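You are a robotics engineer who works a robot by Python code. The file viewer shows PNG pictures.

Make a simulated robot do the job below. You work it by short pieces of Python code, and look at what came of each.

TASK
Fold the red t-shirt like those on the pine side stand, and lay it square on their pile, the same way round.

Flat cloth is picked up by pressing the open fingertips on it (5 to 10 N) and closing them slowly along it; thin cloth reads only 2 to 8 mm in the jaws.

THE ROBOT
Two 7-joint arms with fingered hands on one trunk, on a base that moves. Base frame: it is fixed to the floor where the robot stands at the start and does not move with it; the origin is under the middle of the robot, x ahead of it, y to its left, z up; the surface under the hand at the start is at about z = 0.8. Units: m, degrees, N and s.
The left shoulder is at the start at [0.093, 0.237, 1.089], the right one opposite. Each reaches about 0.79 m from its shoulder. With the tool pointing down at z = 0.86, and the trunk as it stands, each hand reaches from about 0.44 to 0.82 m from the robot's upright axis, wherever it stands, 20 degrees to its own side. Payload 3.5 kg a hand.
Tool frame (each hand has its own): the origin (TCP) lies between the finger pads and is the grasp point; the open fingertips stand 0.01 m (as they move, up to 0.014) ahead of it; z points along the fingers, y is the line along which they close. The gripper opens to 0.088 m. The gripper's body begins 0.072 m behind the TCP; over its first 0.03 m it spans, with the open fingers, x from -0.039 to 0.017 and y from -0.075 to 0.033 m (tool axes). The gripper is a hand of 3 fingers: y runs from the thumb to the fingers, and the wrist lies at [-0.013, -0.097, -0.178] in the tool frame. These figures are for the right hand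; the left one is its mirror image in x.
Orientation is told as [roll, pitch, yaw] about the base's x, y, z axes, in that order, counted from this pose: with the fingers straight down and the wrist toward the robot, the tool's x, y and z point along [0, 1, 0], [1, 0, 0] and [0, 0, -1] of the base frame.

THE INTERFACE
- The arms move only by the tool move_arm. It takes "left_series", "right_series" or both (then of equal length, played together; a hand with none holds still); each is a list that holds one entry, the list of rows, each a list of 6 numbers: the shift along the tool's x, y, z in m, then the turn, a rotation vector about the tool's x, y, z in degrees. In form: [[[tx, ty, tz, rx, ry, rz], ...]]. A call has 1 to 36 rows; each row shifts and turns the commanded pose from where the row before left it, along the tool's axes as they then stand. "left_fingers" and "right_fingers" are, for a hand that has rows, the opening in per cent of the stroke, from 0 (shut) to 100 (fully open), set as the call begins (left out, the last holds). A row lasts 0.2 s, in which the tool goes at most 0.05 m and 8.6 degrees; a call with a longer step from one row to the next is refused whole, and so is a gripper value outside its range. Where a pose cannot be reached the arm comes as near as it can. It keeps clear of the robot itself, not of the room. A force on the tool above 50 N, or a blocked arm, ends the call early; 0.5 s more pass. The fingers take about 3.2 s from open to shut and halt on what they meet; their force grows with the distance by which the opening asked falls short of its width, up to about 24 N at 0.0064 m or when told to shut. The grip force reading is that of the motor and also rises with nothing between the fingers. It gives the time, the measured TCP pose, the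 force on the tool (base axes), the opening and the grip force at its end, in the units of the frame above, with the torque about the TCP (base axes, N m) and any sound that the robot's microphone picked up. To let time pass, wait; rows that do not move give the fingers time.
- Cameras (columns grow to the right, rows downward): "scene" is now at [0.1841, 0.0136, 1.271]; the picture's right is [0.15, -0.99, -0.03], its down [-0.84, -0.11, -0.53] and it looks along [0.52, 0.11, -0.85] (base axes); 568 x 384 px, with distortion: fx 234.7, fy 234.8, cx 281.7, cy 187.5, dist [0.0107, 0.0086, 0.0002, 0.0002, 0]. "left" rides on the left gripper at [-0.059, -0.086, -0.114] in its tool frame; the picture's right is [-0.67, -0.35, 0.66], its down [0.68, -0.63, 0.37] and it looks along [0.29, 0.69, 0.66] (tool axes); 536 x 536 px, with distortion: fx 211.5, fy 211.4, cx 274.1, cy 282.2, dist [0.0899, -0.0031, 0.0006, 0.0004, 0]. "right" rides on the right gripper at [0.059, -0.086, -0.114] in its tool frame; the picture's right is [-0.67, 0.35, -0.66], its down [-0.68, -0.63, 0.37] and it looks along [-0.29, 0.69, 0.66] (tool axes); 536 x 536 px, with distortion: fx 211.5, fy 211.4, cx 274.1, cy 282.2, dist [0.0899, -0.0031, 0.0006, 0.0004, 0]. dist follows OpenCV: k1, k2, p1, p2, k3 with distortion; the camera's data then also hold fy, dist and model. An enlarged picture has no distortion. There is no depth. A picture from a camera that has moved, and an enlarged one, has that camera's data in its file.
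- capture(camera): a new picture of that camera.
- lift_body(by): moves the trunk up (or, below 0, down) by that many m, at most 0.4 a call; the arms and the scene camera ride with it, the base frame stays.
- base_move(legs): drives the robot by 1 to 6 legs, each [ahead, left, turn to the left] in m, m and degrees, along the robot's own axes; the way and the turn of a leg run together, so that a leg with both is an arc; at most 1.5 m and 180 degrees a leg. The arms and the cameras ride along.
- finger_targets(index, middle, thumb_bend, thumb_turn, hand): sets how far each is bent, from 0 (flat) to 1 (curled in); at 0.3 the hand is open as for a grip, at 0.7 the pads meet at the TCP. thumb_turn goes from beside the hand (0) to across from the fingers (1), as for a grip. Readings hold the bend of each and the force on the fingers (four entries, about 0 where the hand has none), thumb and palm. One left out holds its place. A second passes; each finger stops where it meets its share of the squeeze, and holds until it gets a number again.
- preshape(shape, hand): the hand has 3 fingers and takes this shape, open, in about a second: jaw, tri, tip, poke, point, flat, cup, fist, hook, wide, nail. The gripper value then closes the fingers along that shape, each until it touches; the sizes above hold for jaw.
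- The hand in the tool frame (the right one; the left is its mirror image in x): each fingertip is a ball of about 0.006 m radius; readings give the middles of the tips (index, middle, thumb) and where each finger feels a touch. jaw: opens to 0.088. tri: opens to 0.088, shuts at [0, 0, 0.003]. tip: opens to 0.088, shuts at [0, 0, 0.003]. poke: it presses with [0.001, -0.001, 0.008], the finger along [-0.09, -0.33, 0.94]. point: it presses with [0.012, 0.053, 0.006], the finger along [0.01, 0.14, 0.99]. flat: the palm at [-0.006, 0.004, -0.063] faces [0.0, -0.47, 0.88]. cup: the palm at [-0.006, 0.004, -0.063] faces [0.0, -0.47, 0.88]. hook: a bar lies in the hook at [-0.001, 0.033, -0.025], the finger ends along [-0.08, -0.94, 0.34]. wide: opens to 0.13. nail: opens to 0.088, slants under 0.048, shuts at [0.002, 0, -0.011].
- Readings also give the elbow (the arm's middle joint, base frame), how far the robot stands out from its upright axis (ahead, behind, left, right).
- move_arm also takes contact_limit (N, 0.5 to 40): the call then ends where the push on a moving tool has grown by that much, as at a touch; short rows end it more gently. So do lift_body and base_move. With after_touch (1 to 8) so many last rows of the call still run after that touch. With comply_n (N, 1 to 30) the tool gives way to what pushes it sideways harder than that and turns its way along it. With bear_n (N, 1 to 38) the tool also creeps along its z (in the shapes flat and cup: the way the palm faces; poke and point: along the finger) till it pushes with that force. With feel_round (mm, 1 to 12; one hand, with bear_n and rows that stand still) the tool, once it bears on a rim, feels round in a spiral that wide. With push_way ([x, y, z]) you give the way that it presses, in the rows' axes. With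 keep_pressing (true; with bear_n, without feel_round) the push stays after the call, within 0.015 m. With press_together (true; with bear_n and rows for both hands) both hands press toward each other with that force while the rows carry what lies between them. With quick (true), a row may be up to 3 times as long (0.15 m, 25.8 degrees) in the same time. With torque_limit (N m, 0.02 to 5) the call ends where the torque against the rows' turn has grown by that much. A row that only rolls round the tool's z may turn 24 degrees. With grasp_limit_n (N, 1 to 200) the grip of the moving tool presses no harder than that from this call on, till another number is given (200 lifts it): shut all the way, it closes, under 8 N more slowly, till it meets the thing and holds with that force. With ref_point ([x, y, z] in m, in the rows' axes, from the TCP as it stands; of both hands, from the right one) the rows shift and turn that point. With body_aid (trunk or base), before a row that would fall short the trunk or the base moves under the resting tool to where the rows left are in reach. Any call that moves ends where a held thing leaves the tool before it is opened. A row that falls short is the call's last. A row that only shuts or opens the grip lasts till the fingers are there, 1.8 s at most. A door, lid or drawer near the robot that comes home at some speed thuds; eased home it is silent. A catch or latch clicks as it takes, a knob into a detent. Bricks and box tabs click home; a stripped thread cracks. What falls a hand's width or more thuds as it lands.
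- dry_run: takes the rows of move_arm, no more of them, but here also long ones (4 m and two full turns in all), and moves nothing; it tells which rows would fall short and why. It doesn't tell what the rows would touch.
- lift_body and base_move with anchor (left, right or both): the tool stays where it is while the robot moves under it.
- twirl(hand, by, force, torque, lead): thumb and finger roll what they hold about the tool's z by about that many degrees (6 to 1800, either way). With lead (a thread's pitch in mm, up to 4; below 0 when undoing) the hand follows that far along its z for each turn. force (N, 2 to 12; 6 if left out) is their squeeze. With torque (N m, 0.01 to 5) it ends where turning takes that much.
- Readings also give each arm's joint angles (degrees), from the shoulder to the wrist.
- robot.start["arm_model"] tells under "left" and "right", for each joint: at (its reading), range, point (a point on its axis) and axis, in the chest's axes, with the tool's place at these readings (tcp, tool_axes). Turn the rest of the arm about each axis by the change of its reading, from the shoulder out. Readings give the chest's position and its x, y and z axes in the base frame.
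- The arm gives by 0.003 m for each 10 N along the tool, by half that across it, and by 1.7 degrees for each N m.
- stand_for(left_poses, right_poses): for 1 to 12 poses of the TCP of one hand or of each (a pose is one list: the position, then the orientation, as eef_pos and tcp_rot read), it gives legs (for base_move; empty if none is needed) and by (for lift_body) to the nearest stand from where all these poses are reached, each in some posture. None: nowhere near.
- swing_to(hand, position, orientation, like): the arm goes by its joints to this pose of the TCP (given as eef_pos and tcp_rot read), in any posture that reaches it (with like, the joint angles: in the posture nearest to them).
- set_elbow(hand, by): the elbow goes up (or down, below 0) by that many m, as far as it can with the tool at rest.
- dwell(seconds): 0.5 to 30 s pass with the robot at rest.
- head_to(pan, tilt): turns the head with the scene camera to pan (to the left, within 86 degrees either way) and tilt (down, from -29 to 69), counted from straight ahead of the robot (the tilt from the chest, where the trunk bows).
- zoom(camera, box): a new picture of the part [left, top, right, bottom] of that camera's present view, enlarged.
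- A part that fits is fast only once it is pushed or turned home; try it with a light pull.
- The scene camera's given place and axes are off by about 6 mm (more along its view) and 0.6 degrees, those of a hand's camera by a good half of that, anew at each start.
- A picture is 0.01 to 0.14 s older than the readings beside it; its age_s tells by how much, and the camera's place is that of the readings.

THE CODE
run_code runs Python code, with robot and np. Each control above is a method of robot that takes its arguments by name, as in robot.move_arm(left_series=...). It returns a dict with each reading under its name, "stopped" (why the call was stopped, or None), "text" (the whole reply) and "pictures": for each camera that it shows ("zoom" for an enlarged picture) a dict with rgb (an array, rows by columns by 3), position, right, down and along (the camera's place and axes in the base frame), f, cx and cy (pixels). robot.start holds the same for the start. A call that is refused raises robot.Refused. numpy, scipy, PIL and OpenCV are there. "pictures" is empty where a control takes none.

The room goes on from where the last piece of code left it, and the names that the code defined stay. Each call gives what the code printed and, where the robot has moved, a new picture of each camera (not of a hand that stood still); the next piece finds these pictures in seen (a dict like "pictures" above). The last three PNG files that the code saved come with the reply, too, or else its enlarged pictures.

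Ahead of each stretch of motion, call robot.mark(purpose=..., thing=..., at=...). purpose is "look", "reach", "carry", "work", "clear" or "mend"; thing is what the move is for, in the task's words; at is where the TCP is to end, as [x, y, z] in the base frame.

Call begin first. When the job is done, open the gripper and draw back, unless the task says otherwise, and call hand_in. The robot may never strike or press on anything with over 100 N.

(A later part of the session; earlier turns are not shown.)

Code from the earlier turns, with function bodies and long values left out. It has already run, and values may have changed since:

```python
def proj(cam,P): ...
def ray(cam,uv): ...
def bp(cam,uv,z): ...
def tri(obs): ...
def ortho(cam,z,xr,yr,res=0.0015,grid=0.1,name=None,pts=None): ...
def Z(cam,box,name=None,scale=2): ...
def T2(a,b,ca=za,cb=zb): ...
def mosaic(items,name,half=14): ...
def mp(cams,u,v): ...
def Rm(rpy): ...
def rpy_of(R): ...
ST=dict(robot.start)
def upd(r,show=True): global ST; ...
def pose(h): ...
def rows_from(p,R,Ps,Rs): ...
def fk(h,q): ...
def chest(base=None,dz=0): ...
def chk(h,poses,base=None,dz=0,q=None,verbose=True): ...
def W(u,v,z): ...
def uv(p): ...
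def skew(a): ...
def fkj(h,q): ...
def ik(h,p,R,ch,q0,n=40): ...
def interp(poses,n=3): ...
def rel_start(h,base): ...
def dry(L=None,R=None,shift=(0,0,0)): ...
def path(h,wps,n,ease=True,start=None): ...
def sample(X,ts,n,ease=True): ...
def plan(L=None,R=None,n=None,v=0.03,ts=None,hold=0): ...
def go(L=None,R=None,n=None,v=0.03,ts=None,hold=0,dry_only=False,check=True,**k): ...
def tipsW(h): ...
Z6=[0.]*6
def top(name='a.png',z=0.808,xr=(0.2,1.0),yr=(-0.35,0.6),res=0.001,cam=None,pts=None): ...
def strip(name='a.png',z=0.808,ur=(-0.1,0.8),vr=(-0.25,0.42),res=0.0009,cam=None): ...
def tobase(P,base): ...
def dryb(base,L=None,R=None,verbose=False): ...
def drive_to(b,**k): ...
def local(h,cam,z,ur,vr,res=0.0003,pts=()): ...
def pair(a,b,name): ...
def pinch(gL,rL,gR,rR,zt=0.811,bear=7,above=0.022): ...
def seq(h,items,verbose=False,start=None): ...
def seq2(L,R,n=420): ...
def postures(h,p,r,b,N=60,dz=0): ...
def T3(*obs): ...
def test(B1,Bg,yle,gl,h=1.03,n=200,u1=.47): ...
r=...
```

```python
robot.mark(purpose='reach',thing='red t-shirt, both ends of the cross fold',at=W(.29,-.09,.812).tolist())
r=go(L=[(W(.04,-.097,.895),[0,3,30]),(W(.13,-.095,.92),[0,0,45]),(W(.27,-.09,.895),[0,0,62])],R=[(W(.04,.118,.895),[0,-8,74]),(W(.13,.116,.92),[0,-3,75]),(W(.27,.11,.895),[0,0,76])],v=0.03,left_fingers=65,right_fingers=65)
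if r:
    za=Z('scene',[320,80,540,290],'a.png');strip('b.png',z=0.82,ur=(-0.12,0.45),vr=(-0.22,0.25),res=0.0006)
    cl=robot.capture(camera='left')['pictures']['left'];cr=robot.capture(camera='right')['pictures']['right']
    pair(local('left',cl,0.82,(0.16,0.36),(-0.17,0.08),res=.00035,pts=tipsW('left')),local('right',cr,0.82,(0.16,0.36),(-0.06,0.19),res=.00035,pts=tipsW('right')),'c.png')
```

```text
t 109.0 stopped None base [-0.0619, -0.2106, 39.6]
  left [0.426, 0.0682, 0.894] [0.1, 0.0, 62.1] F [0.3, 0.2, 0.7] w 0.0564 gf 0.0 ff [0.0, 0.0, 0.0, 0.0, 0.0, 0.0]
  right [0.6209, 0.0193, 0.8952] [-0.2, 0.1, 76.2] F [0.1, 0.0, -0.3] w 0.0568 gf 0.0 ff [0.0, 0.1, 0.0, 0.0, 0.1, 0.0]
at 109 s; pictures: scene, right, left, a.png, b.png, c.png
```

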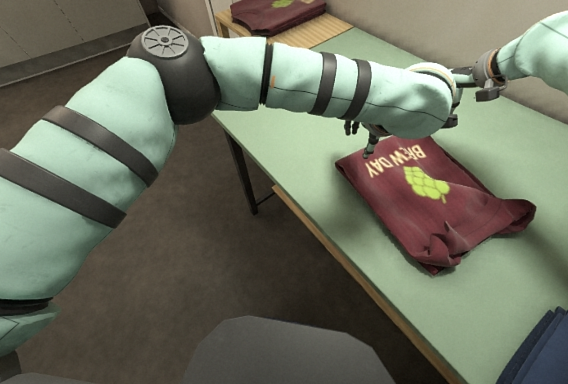

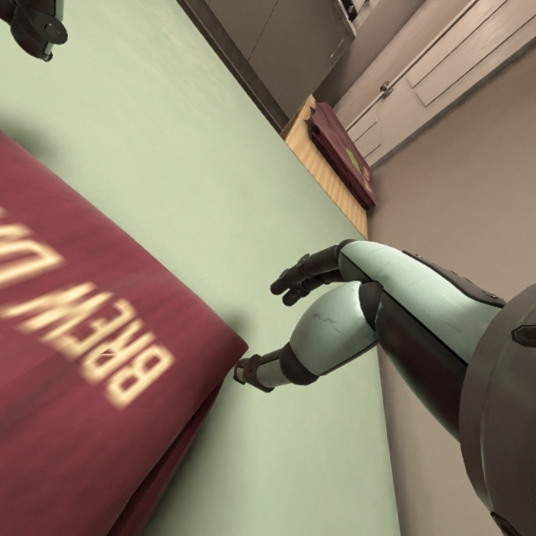

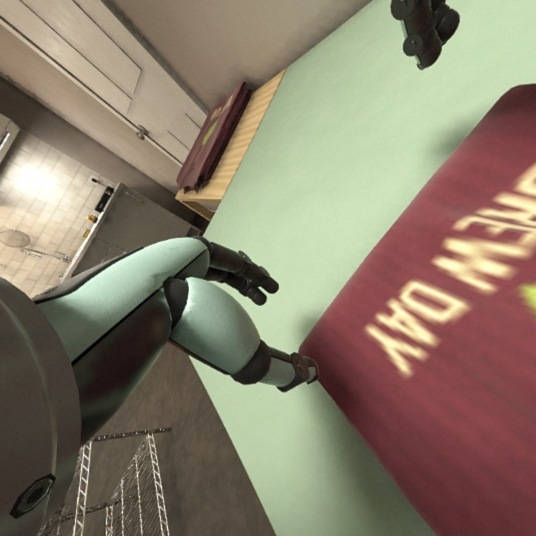

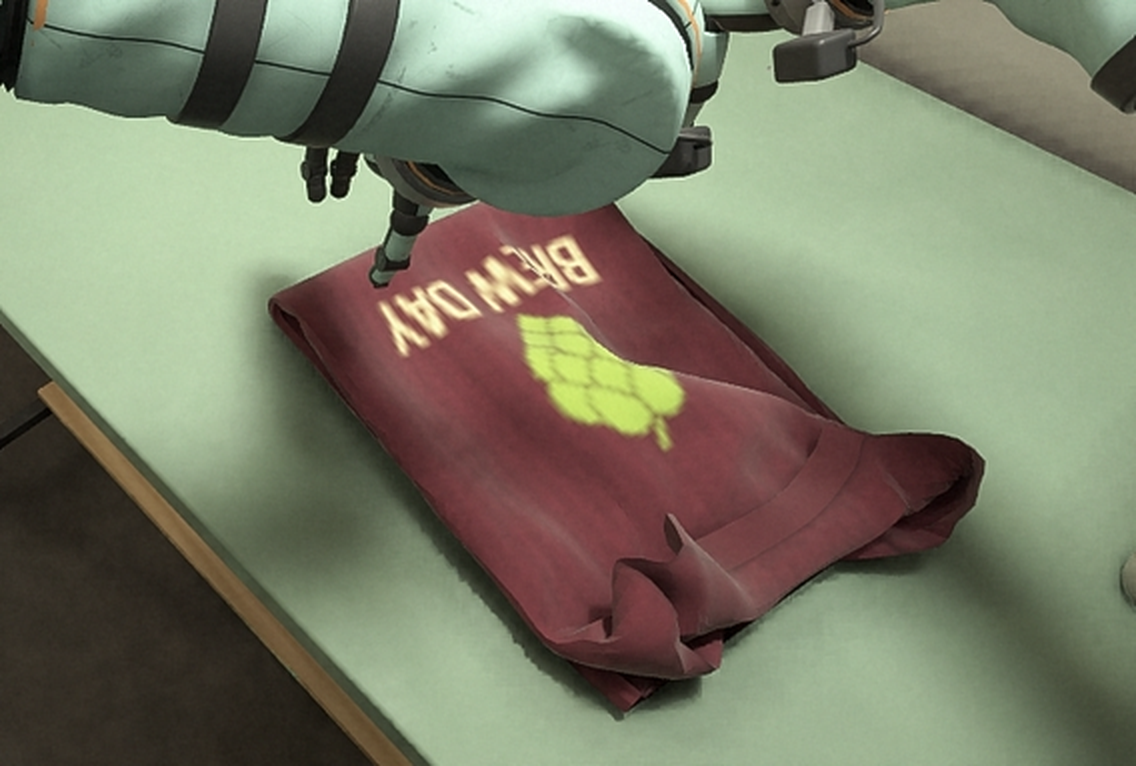

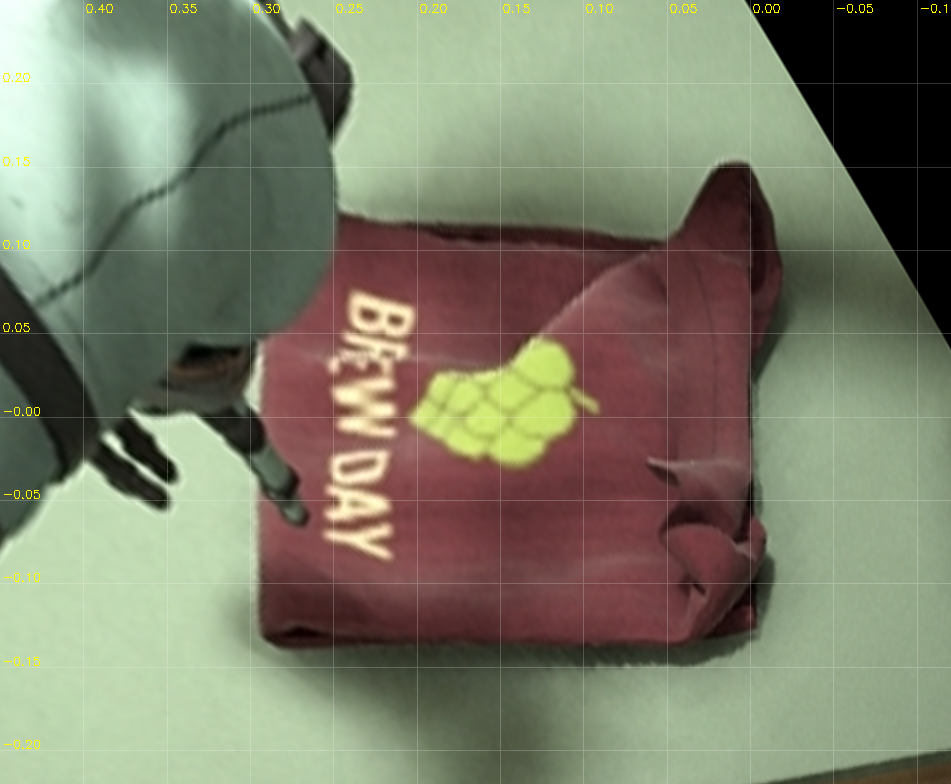

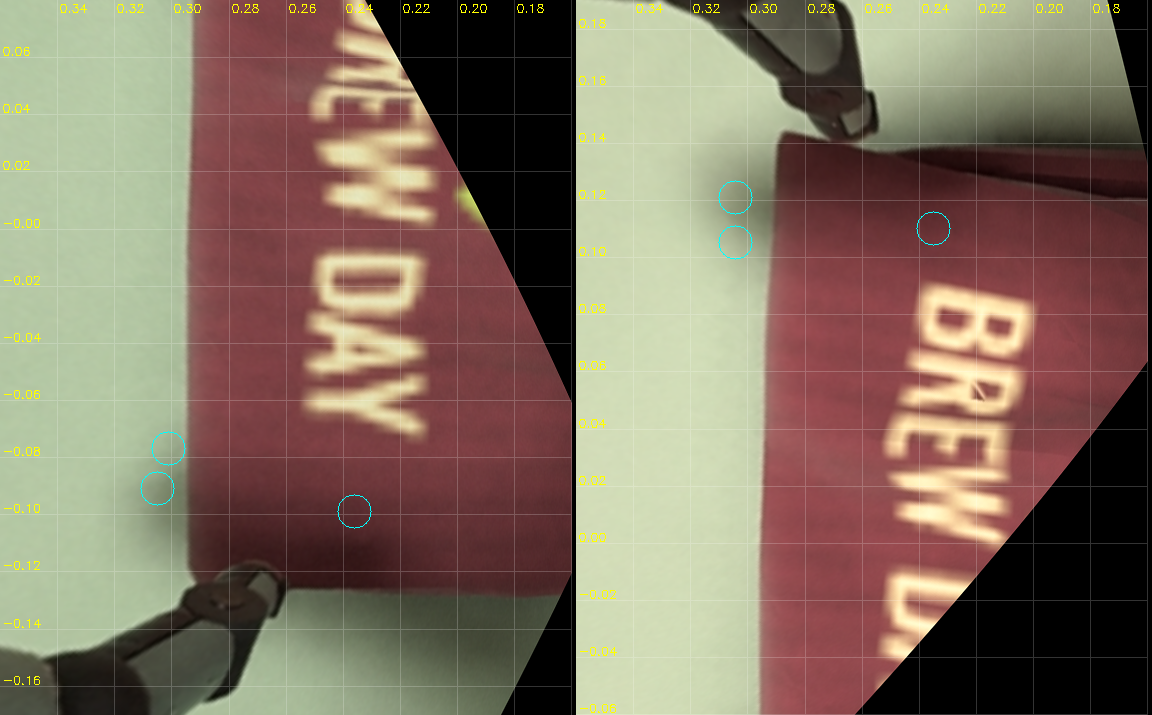

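```python
robot.mark(purpose='work',thing='red t-shirt: even the two halves at the fold',at=W(.315,-.09,.822).tolist())
for yl in (68,64,62):
    kw=plan(L=[(W(.274,-.092,.84),[0,0,yl]),(W(.275,-.092,.822),[0,0,yl]),(W(.315,-.092,.822),[0,0,yl]),(W(.315,-.092,.81),[0,0,yl]),(W(.28,-.092,.95),[0,0,yl])],R=[(W(.274,.108,.84),[0,0,76]),(W(.275,.108,.822),[0,0,76]),(W(.315,.108,.822),[0,0,76]),(W(.315,.108,.81),[0,0,76]),(W(.28,.108,.95),[0,0,76])])
    t=robot.dry_run(**kw)['text'];print(yl,t[:200])
    if t.startswith('every'): break
r=go(L=[(W(.274,-.092,.85),[0,0,yl]),(W(.275,-.092,.8225),[0,0,yl])],R=[(W(.274,.108,.85),[0,0,76]),(W(.275,.108,.8225),[0,0,76])],v=0.015)
r=go(L=[(W(.313,-.092,.8225),[0,0,yl])],R=[(W(.313,.108,.8225),[0,0,76])],v=0.007)
if r:
    za=Z('scene',[320,80,540,290],'a.png');strip('b.png',z=0.82,ur=(-0.12,0.45),vr=(-0.22,0.25),res=0.0006)
    cl=robot.capture(camera='left')['pictures']['left'];cr=robot.capture(camera='right')['pictures']['right']
    pair(local('left',cl,0.82,(0.19,0.39),(-0.17,0.08),res=.00035,pts=tipsW('left')),local('right',cr,0.82,(0.19,0.39),(-0.06,0.19),res=.00035,pts=tipsW('right')),'c.png')
```

```text
68 every row is in reach
left fingertips at the last pose, as now bent (base frame): [[0.445, 0.108, 0.947], [0.432, 0.113, 0.947], [0.414, 0.046, 0.947]]
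right fingertips at the last pose, as now bent (
t 110.7 stopped None base [-0.0619, -0.2106, 39.6]
  left [0.4256, 0.0735, 0.8225] [-0.1, 0.4, 68.1] F [0.4, -1.1, 2.1] w 0.0564 gf 0.1 ff [0.1, 0.1, 0.0, 0.0, 0.0, 0.0]
  right [0.6199, 0.0249, 0.8232] [0.2, -0.1, 75.7] F [1.3, 0.2, 0.9] w 0.0568 gf 0.0 ff [0.0, 0.1, 0.0, 0.0, 0.0, 0.0]
t 112.6 stopped None base [-0.0619, -0.2106, 39.6]
  left [0.4354, 0.1097, 0.822] [-0.1, 0.0, 68.1] F [-1.1, -0.3, 0.6] w 0.0566 gf 0.0 ff [0.1, 0.0, 0.0, 0.0, 0.1, 0.0]
  right [0.6287, 0.0616, 0.8225] [0.0, -0.1, 76.1] F [1.1, -0.4, 0.0] w 0.0575 gf 0.0 ff [0.1, 0.0, 0.0, 0.0, 0.1, 0.1]
at 113 s; pictures: scene, right, left, a.png, b.png, c.png
```

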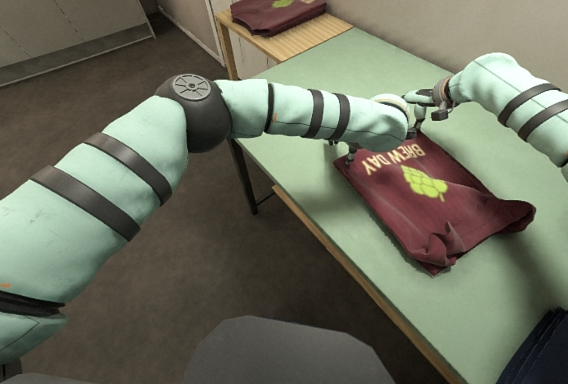

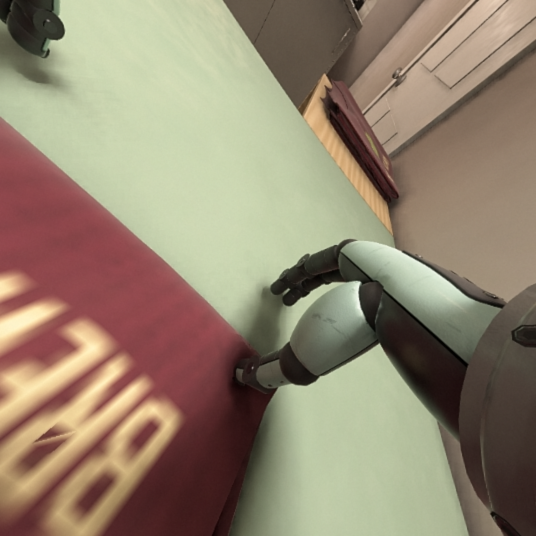

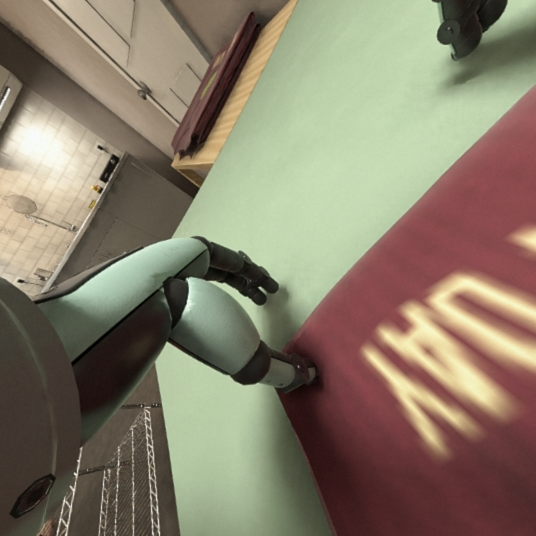

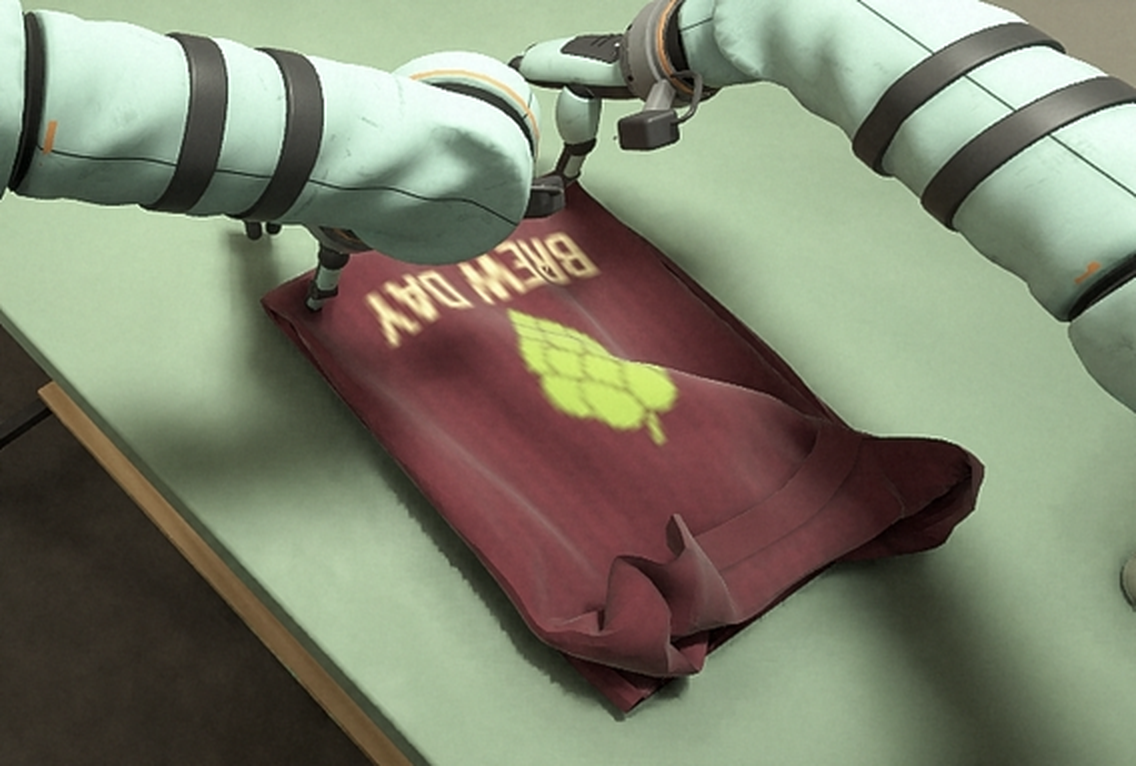

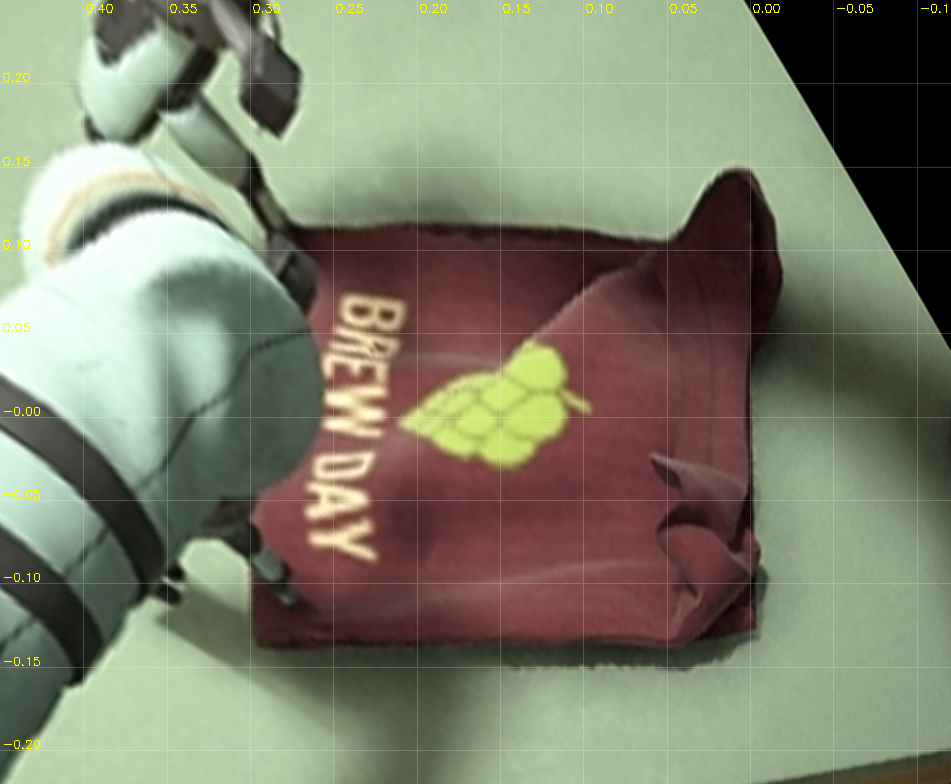

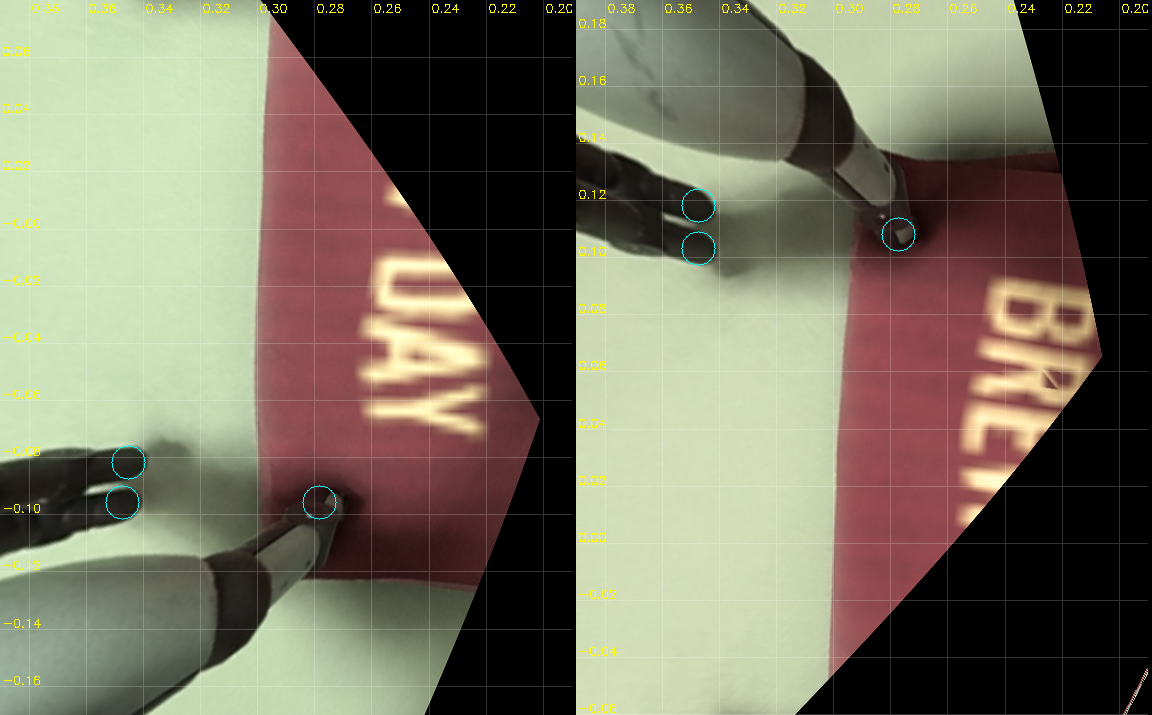

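```python
robot.mark(purpose='mend',thing='red t-shirt: even the two halves at the fold',at=W(.305,-.092,.817).tolist())
r=go(L=[(W(.305,-.092,.845),[0,0,68]),(W(.275,-.092,.845),[0,0,68]),(W(.270,-.092,.8165),[0,0,68])],R=[(W(.305,.108,.845),[0,0,76]),(W(.272,.108,.845),[0,0,76]),(W(.266,.108,.8165),[0,0,76])],v=0.018)
r=go(L=[(W(.306,-.092,.8165),[0,0,68])],R=[(W(.306,.108,.8165),[0,0,76])],v=0.007)
def look_pack():
    za=Z('scene',[320,80,540,290],'a.png');strip('b.png',z=0.82,ur=(-0.12,0.45),vr=(-0.22,0.25),res=0.0006)
    cl=robot.capture(camera='left')['pictures']['left'];cr=robot.capture(camera='right')['pictures']['right']
    pair(local('left',cl,0.82,(0.19,0.39),(-0.17,0.08),res=.00035,pts=tipsW('left')),local('right',cr,0.82,(0.19,0.39),(-0.06,0.19),res=.00035,pts=tipsW('right')),'c.png')
if r: look_pack()
```

```text
t 114.7 stopped None base [-0.0619, -0.2105, 39.6]
  left [0.4243, 0.0691, 0.8182] [0.3, -0.1, 68.1] F [-0.7, -0.3, 3.9] w 0.0568 gf 0.2 ff [0.0, 0.0, 0.0, 0.0, 0.0, 0.0]
  right [0.6167, 0.0161, 0.8179] [0.0, -0.1, 76.1] F [0.5, 0.4, 2.2] w 0.0568 gf 0.0 ff [0.0, 0.0, 0.0, 0.0, 0.0, 0.1]
t 116.6 stopped None base [-0.0619, -0.2106, 39.6]
  left [0.4322, 0.1016, 0.8165] [0.2, 0.0, 67.6] F [-1.4, -4.0, 3.5] w 0.0568 gf 0.0 ff [0.0, 0.0, 0.1, 0.1, 0.0, 0.0]
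  right [0.6272, 0.0545, 0.8169] [-0.1, 0.1, 76.1] F [0.3, -2.8, 2.7] w 0.057 gf 0.0 ff [0.0, 0.1, 0.0, 0.0, 0.1, 0.0]
at 118 s; pictures: scene, right, left, a.png, b.png, c.png
```

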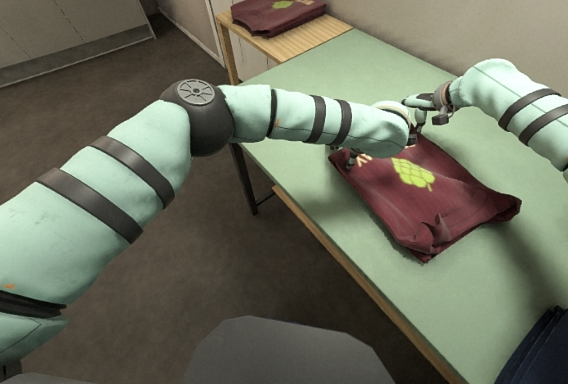

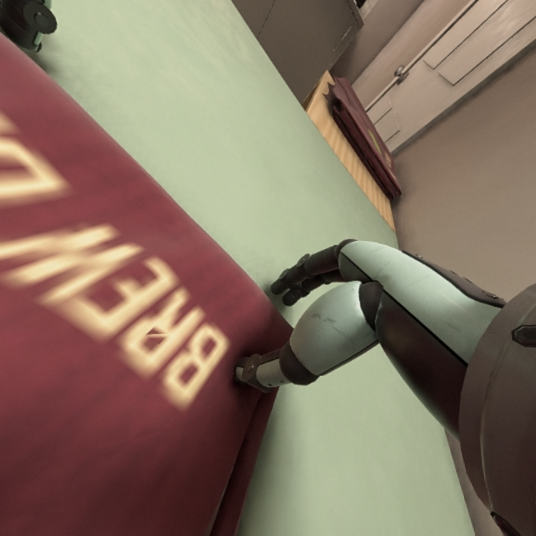

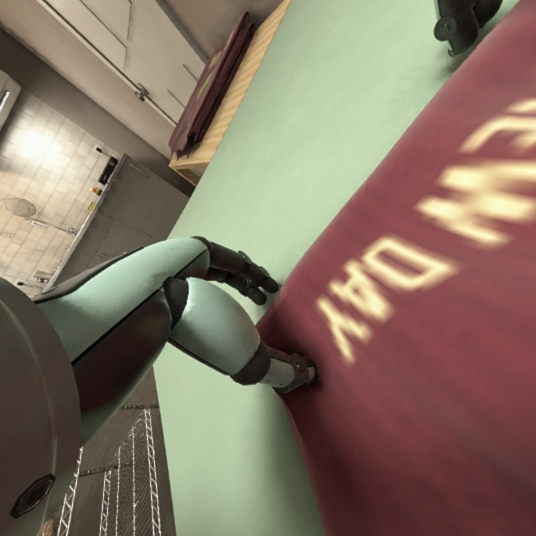

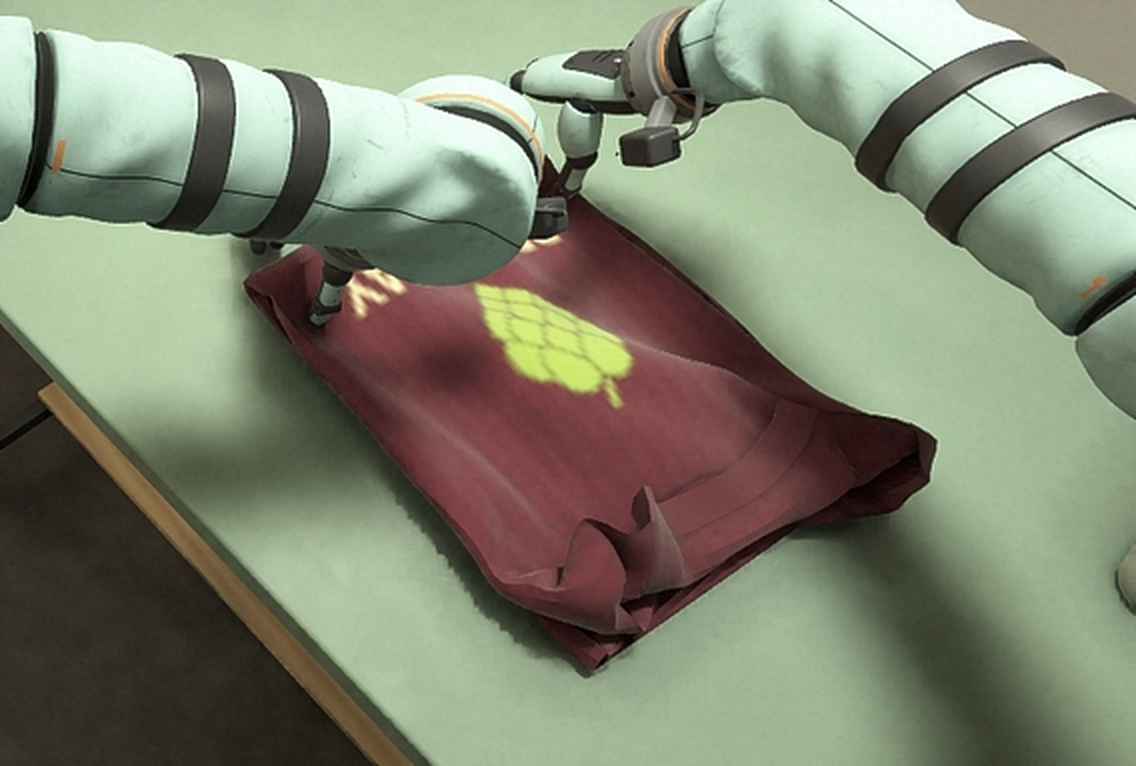

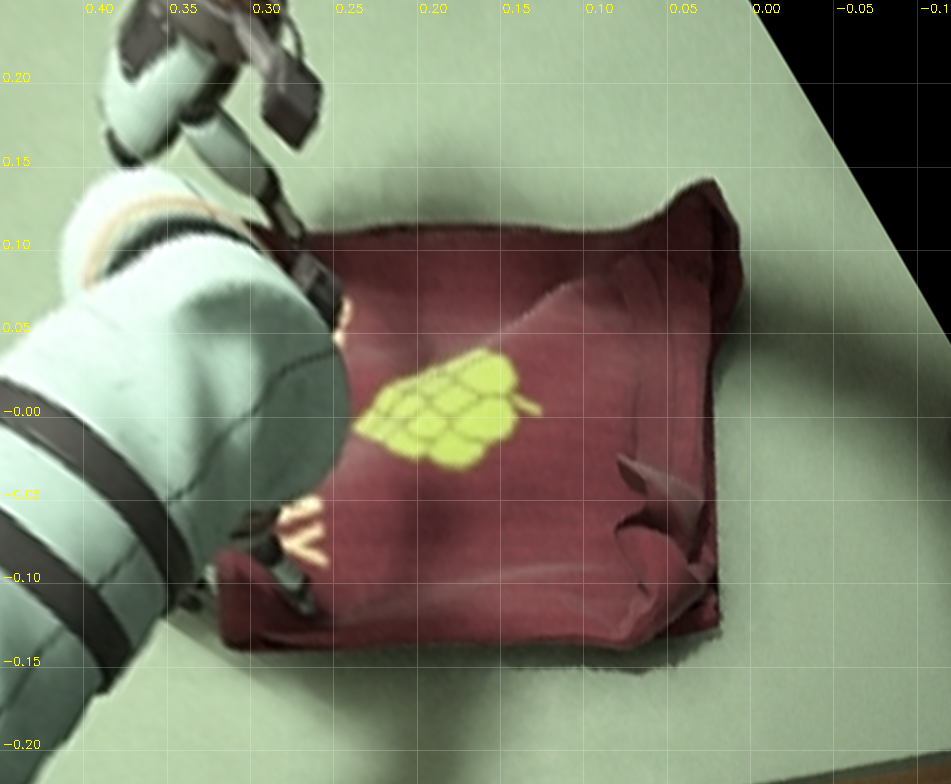

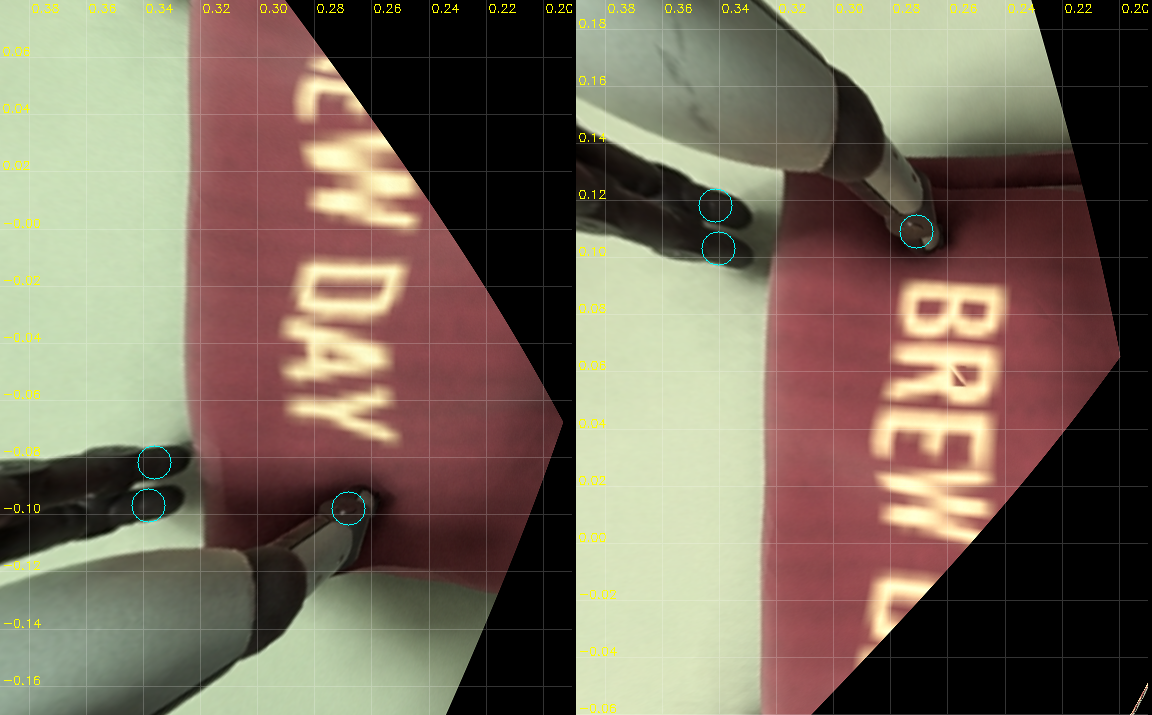

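```python
robot.mark(purpose='reach',thing='red t-shirt, both ends of the cross fold',at=W(.332,-.092,.821).tolist())
r=go(L=[(W(.307,-.092,.8208),[0,0,68]),(W(.332,-.092,.8208),[0,0,68])],R=[(W(.307,.106,.8206),[0,0,76]),(W(.332,.106,.8206),[0,0,76])],v=0.005)
if r: look_pack()
```

```text
t 119.5 stopped None base [-0.0619, -0.2106, 39.6]
  left [0.4404, 0.1304, 0.8193] [-0.4, -0.2, 68.1] F [0.5, -2.8, 1.5] w 0.0566 gf 0.1 ff [0.1, 0.0, 0.1, 0.1, 0.1, 0.1]
  right [0.6321, 0.0815, 0.8189] [0.1, 0.1, 75.7] F [0.1, -0.8, 1.9] w 0.0568 gf 0.2 ff [0.0, 0.1, 0.1, 0.0, 0.0, 0.0]
at 120 s; pictures: scene, right, left, a.png, b.png, c.png
```

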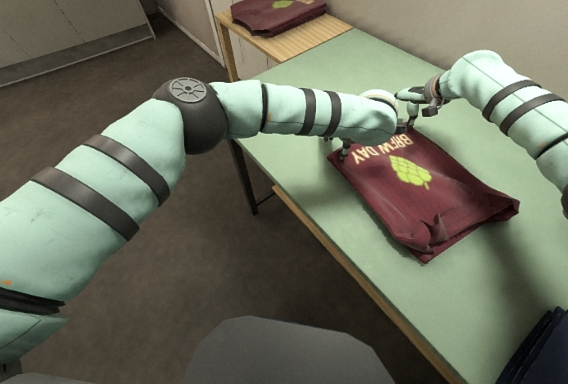

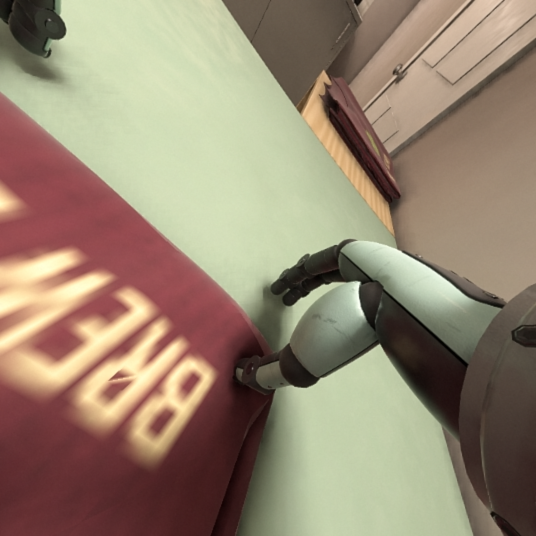

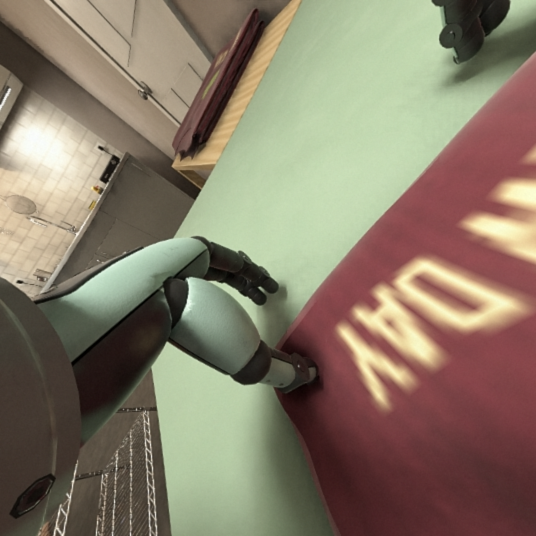

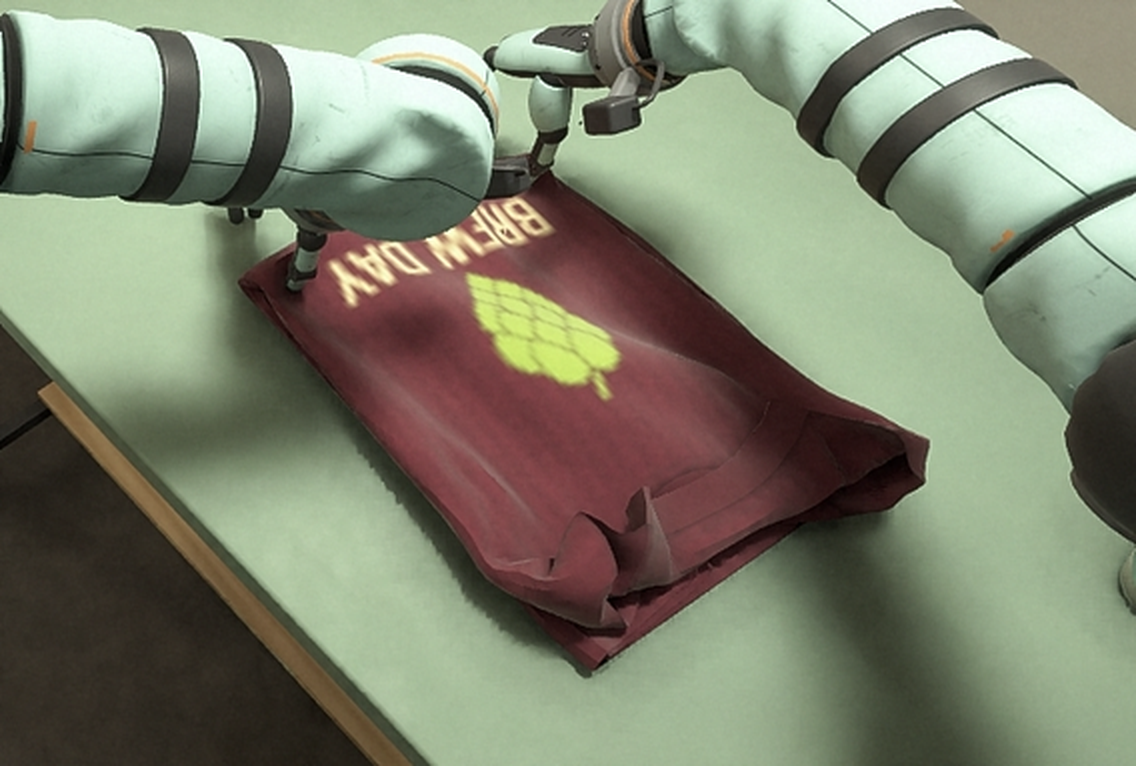

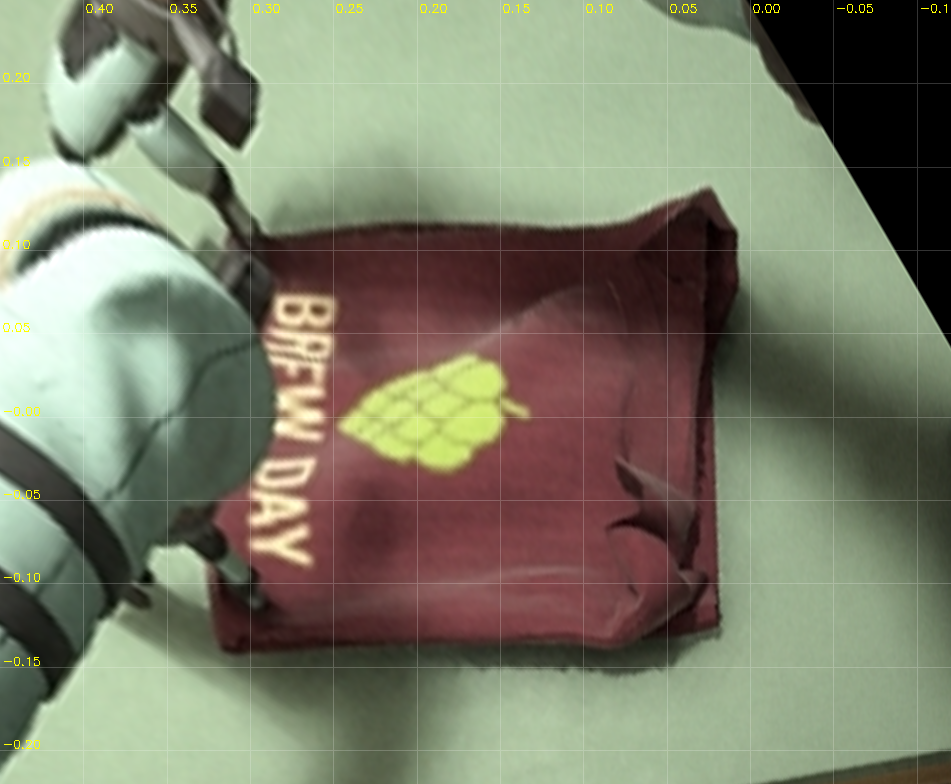

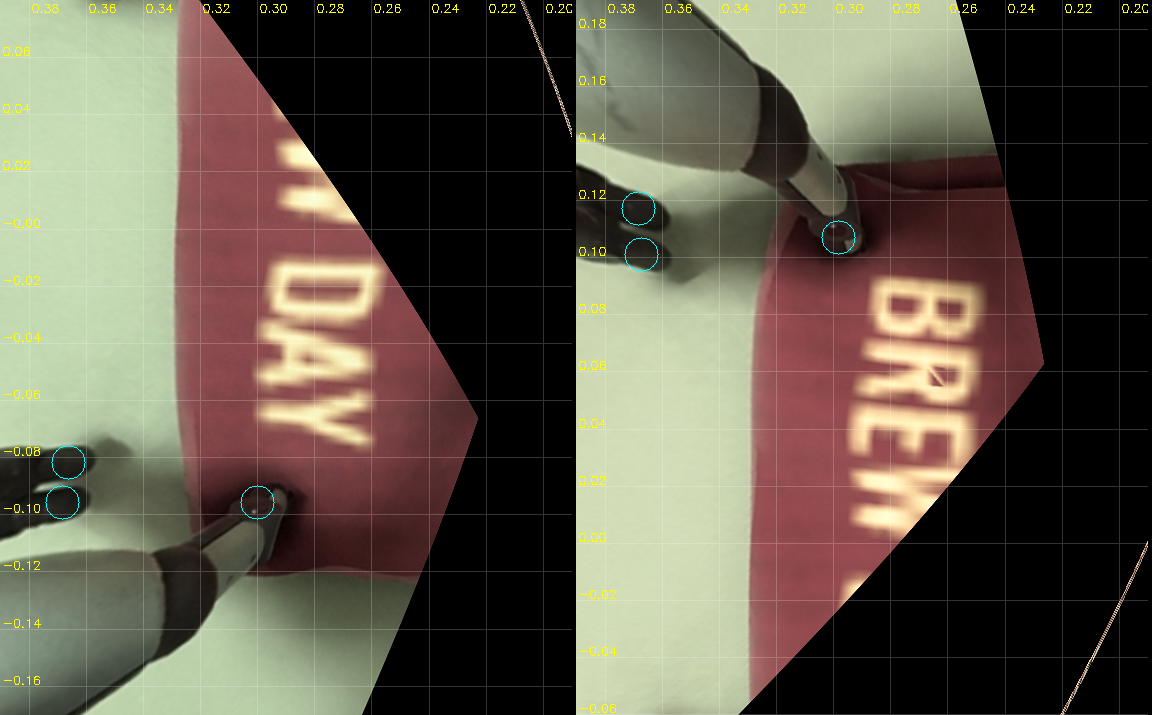

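```python
robot.mark(purpose='work',thing='red t-shirt: pinch both ends of the cross fold',at=W(.331,-.092,.813).tolist())
r=go(L=[(W(.331,-.092,.8155),[0,3,68])],R=[(W(.331,.106,.8155),[0,3,76])],n=3)
r=upd(robot.move_arm(left_series=[[Z6]*5],right_series=[[Z6]*5],bear_n=7))
if min(r['left_ft_force'][2],r['right_ft_force'][2])>4.5:
    r=upd(robot.move_arm(left_series=[[Z6]*5],right_series=[[Z6]*5],bear_n=7,left_fingers=0,right_fingers=0))
    print(r['left_fingertips'],r['right_fingertips'])
    Z('left',[200,220,400,420],'a.png',1);Z('right',[160,220,360,420],'b.png',1);Z('scene',[310,80,530,290],'c.png')
```

```text
t 120.7 stopped None base [-0.0619, -0.2105, 39.6]
  left [0.439, 0.1277, 0.8161] [-0.1, 3.0, 68.2] F [1.1, 0.2, 2.9] w 0.0554 gf 0.0 ff [0.1, 0.1, 0.0, 0.1, 0.0, 0.0]
  right [0.6321, 0.0795, 0.8158] [0.1, 3.0, 76.1] F [0.4, 1.5, 3.4] w 0.058 gf 0.1 ff [0.1, 0.0, 0.1, 0.0, 0.0, 0.0]
t 122.0 stopped None base [-0.0619, -0.2105, 39.6]
  left [0.4392, 0.1279, 0.8144] [-0.1, 3.1, 68.2] F [2.7, 2.6, 7.5] w 0.0568 gf 0.1 ff [0.0, 0.1, 0.0, 0.1, 0.1, 0.1]
  right [0.6314, 0.08, 0.814] [0.1, 3.1, 76.1] F [1.2, 2.0, 5.5] w 0.0568 gf 0.0 ff [0.0, 0.0, 0.1, 0.1, 0.1, 0.0]
t 125.5 stopped None base [-0.0619, -0.2106, 39.6]
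  left [0.4386, 0.1262, 0.8139] [-0.1, 3.3, 68.0] F [-0.3, -2.3, 7.1] w 0.0 gf 24.4 ff [0.1, 0.0, 0.0, 0.0, 0.0, 0.0]
  right [0.6315, 0.0783, 0.8142] [0.0, 3.0, 76.1] F [-0.9, -1.4, 7.1] w 0.0 gf 23.9 ff [0.0, 0.0, 0.0, 0.1, 0.0, 0.0]
[[-0.005, -0.0041, 0.0015], [0.0093, -0.0058, 0.0009], [-0.0012, -0.0163, 0.0023]] [[0.0043, -0.0064, 0.0001], [-0.0085, -0.0051, 0.0018], [0.0011, -0.0188, 0.0023]]
at 126 s; pictures: scene, right, left, a.png, b.png, c.png
```

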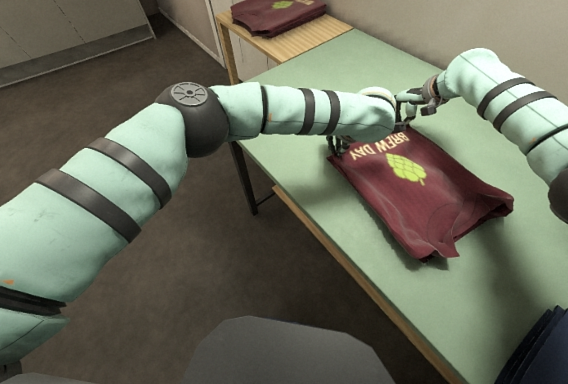

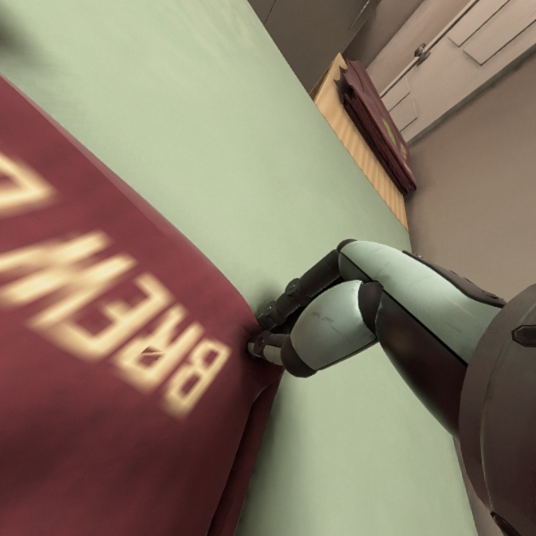

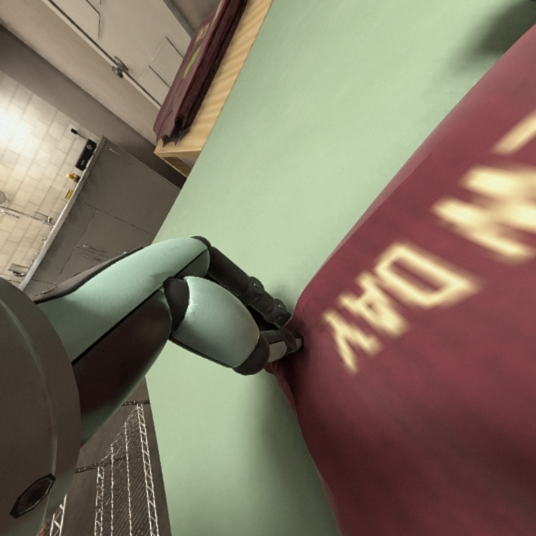

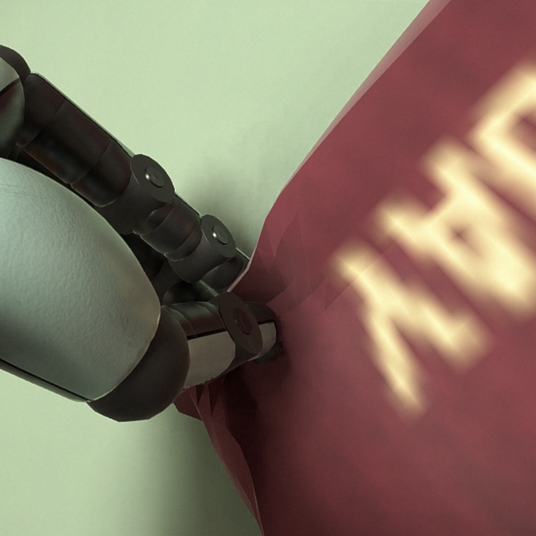

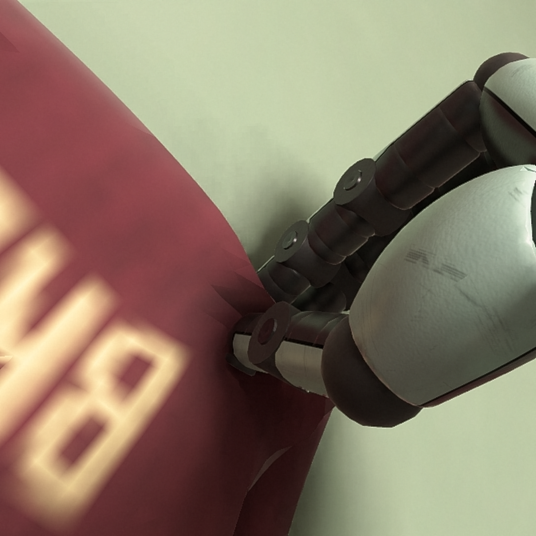

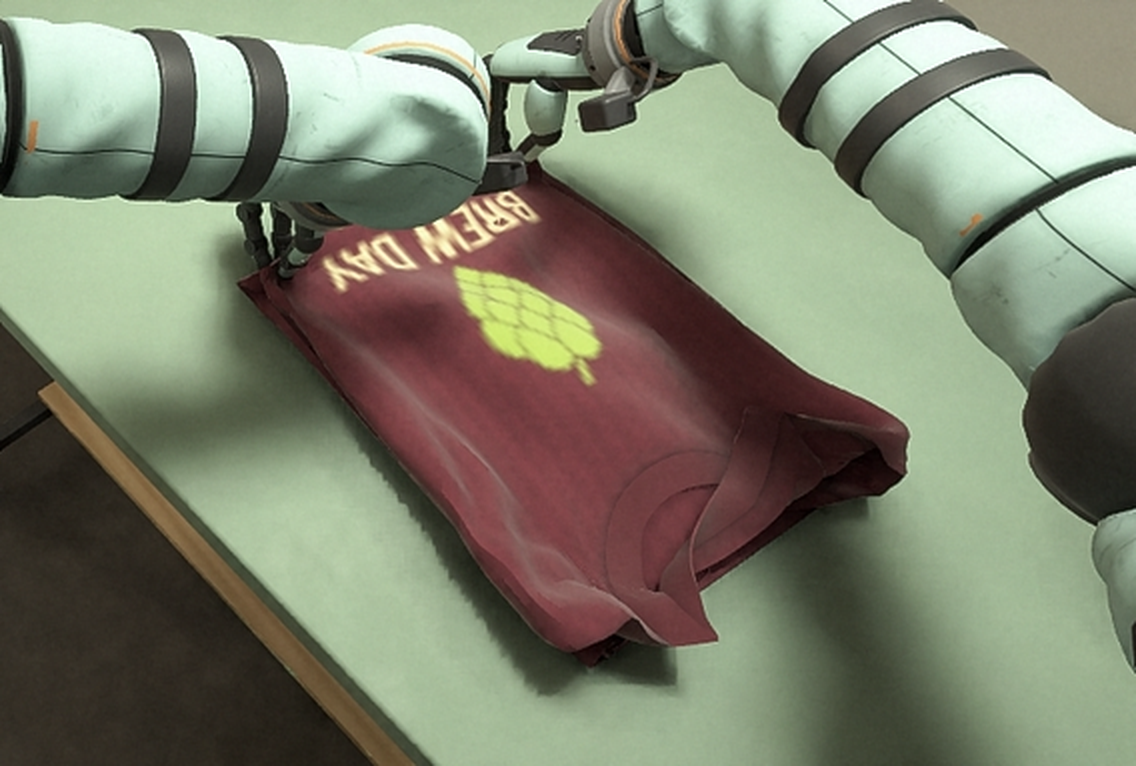

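```python
robot.mark(purpose='carry',thing='red t-shirt, folded',at=[0.97,0.90,0.86])
r=go(L=[(W(.329,-.092,.835),[0,2,68]),(W(.318,-.092,.875),[0,0,68])],R=[(W(.329,.106,.835),[0,2,76]),(W(.318,.106,.875),[0,0,76])],v=0.01)
if r:
    print(r['left_fingertips'],r['right_fingertips'])
    Z('left',[200,220,400,420],'a.png',1);Z('right',[160,220,360,420],'b.png',1);Z('scene',[310,80,530,290],'c.png')
```

```text
t 127.8 stopped None base [-0.0619, -0.2106, 39.6]
  left [0.4364, 0.1157, 0.8731] [0.1, -0.3, 68.0] F [-0.2, -0.5, -0.2] w 0.0 gf 23.8 ff [0.0, 0.0, 0.0, 0.0, 0.1, 0.0]
  right [0.6277, 0.0673, 0.8722] [-0.3, 0.1, 76.0] F [0.1, -0.3, 0.6] w 0.0 gf 23.8 ff [0.0, 0.1, 0.0, 0.1, 0.1, 0.0]
[[-0.005, -0.0041, 0.0015], [0.0093, -0.0058, 0.0009], [-0.0011, -0.016, 0.0028]] [[0.0043, -0.0064, 0.0001], [-0.0085, -0.0051, 0.0018], [0.0012, -0.0181, 0.002]]
at 128 s; pictures: scene, right, left, a.png, b.png, c.png
```

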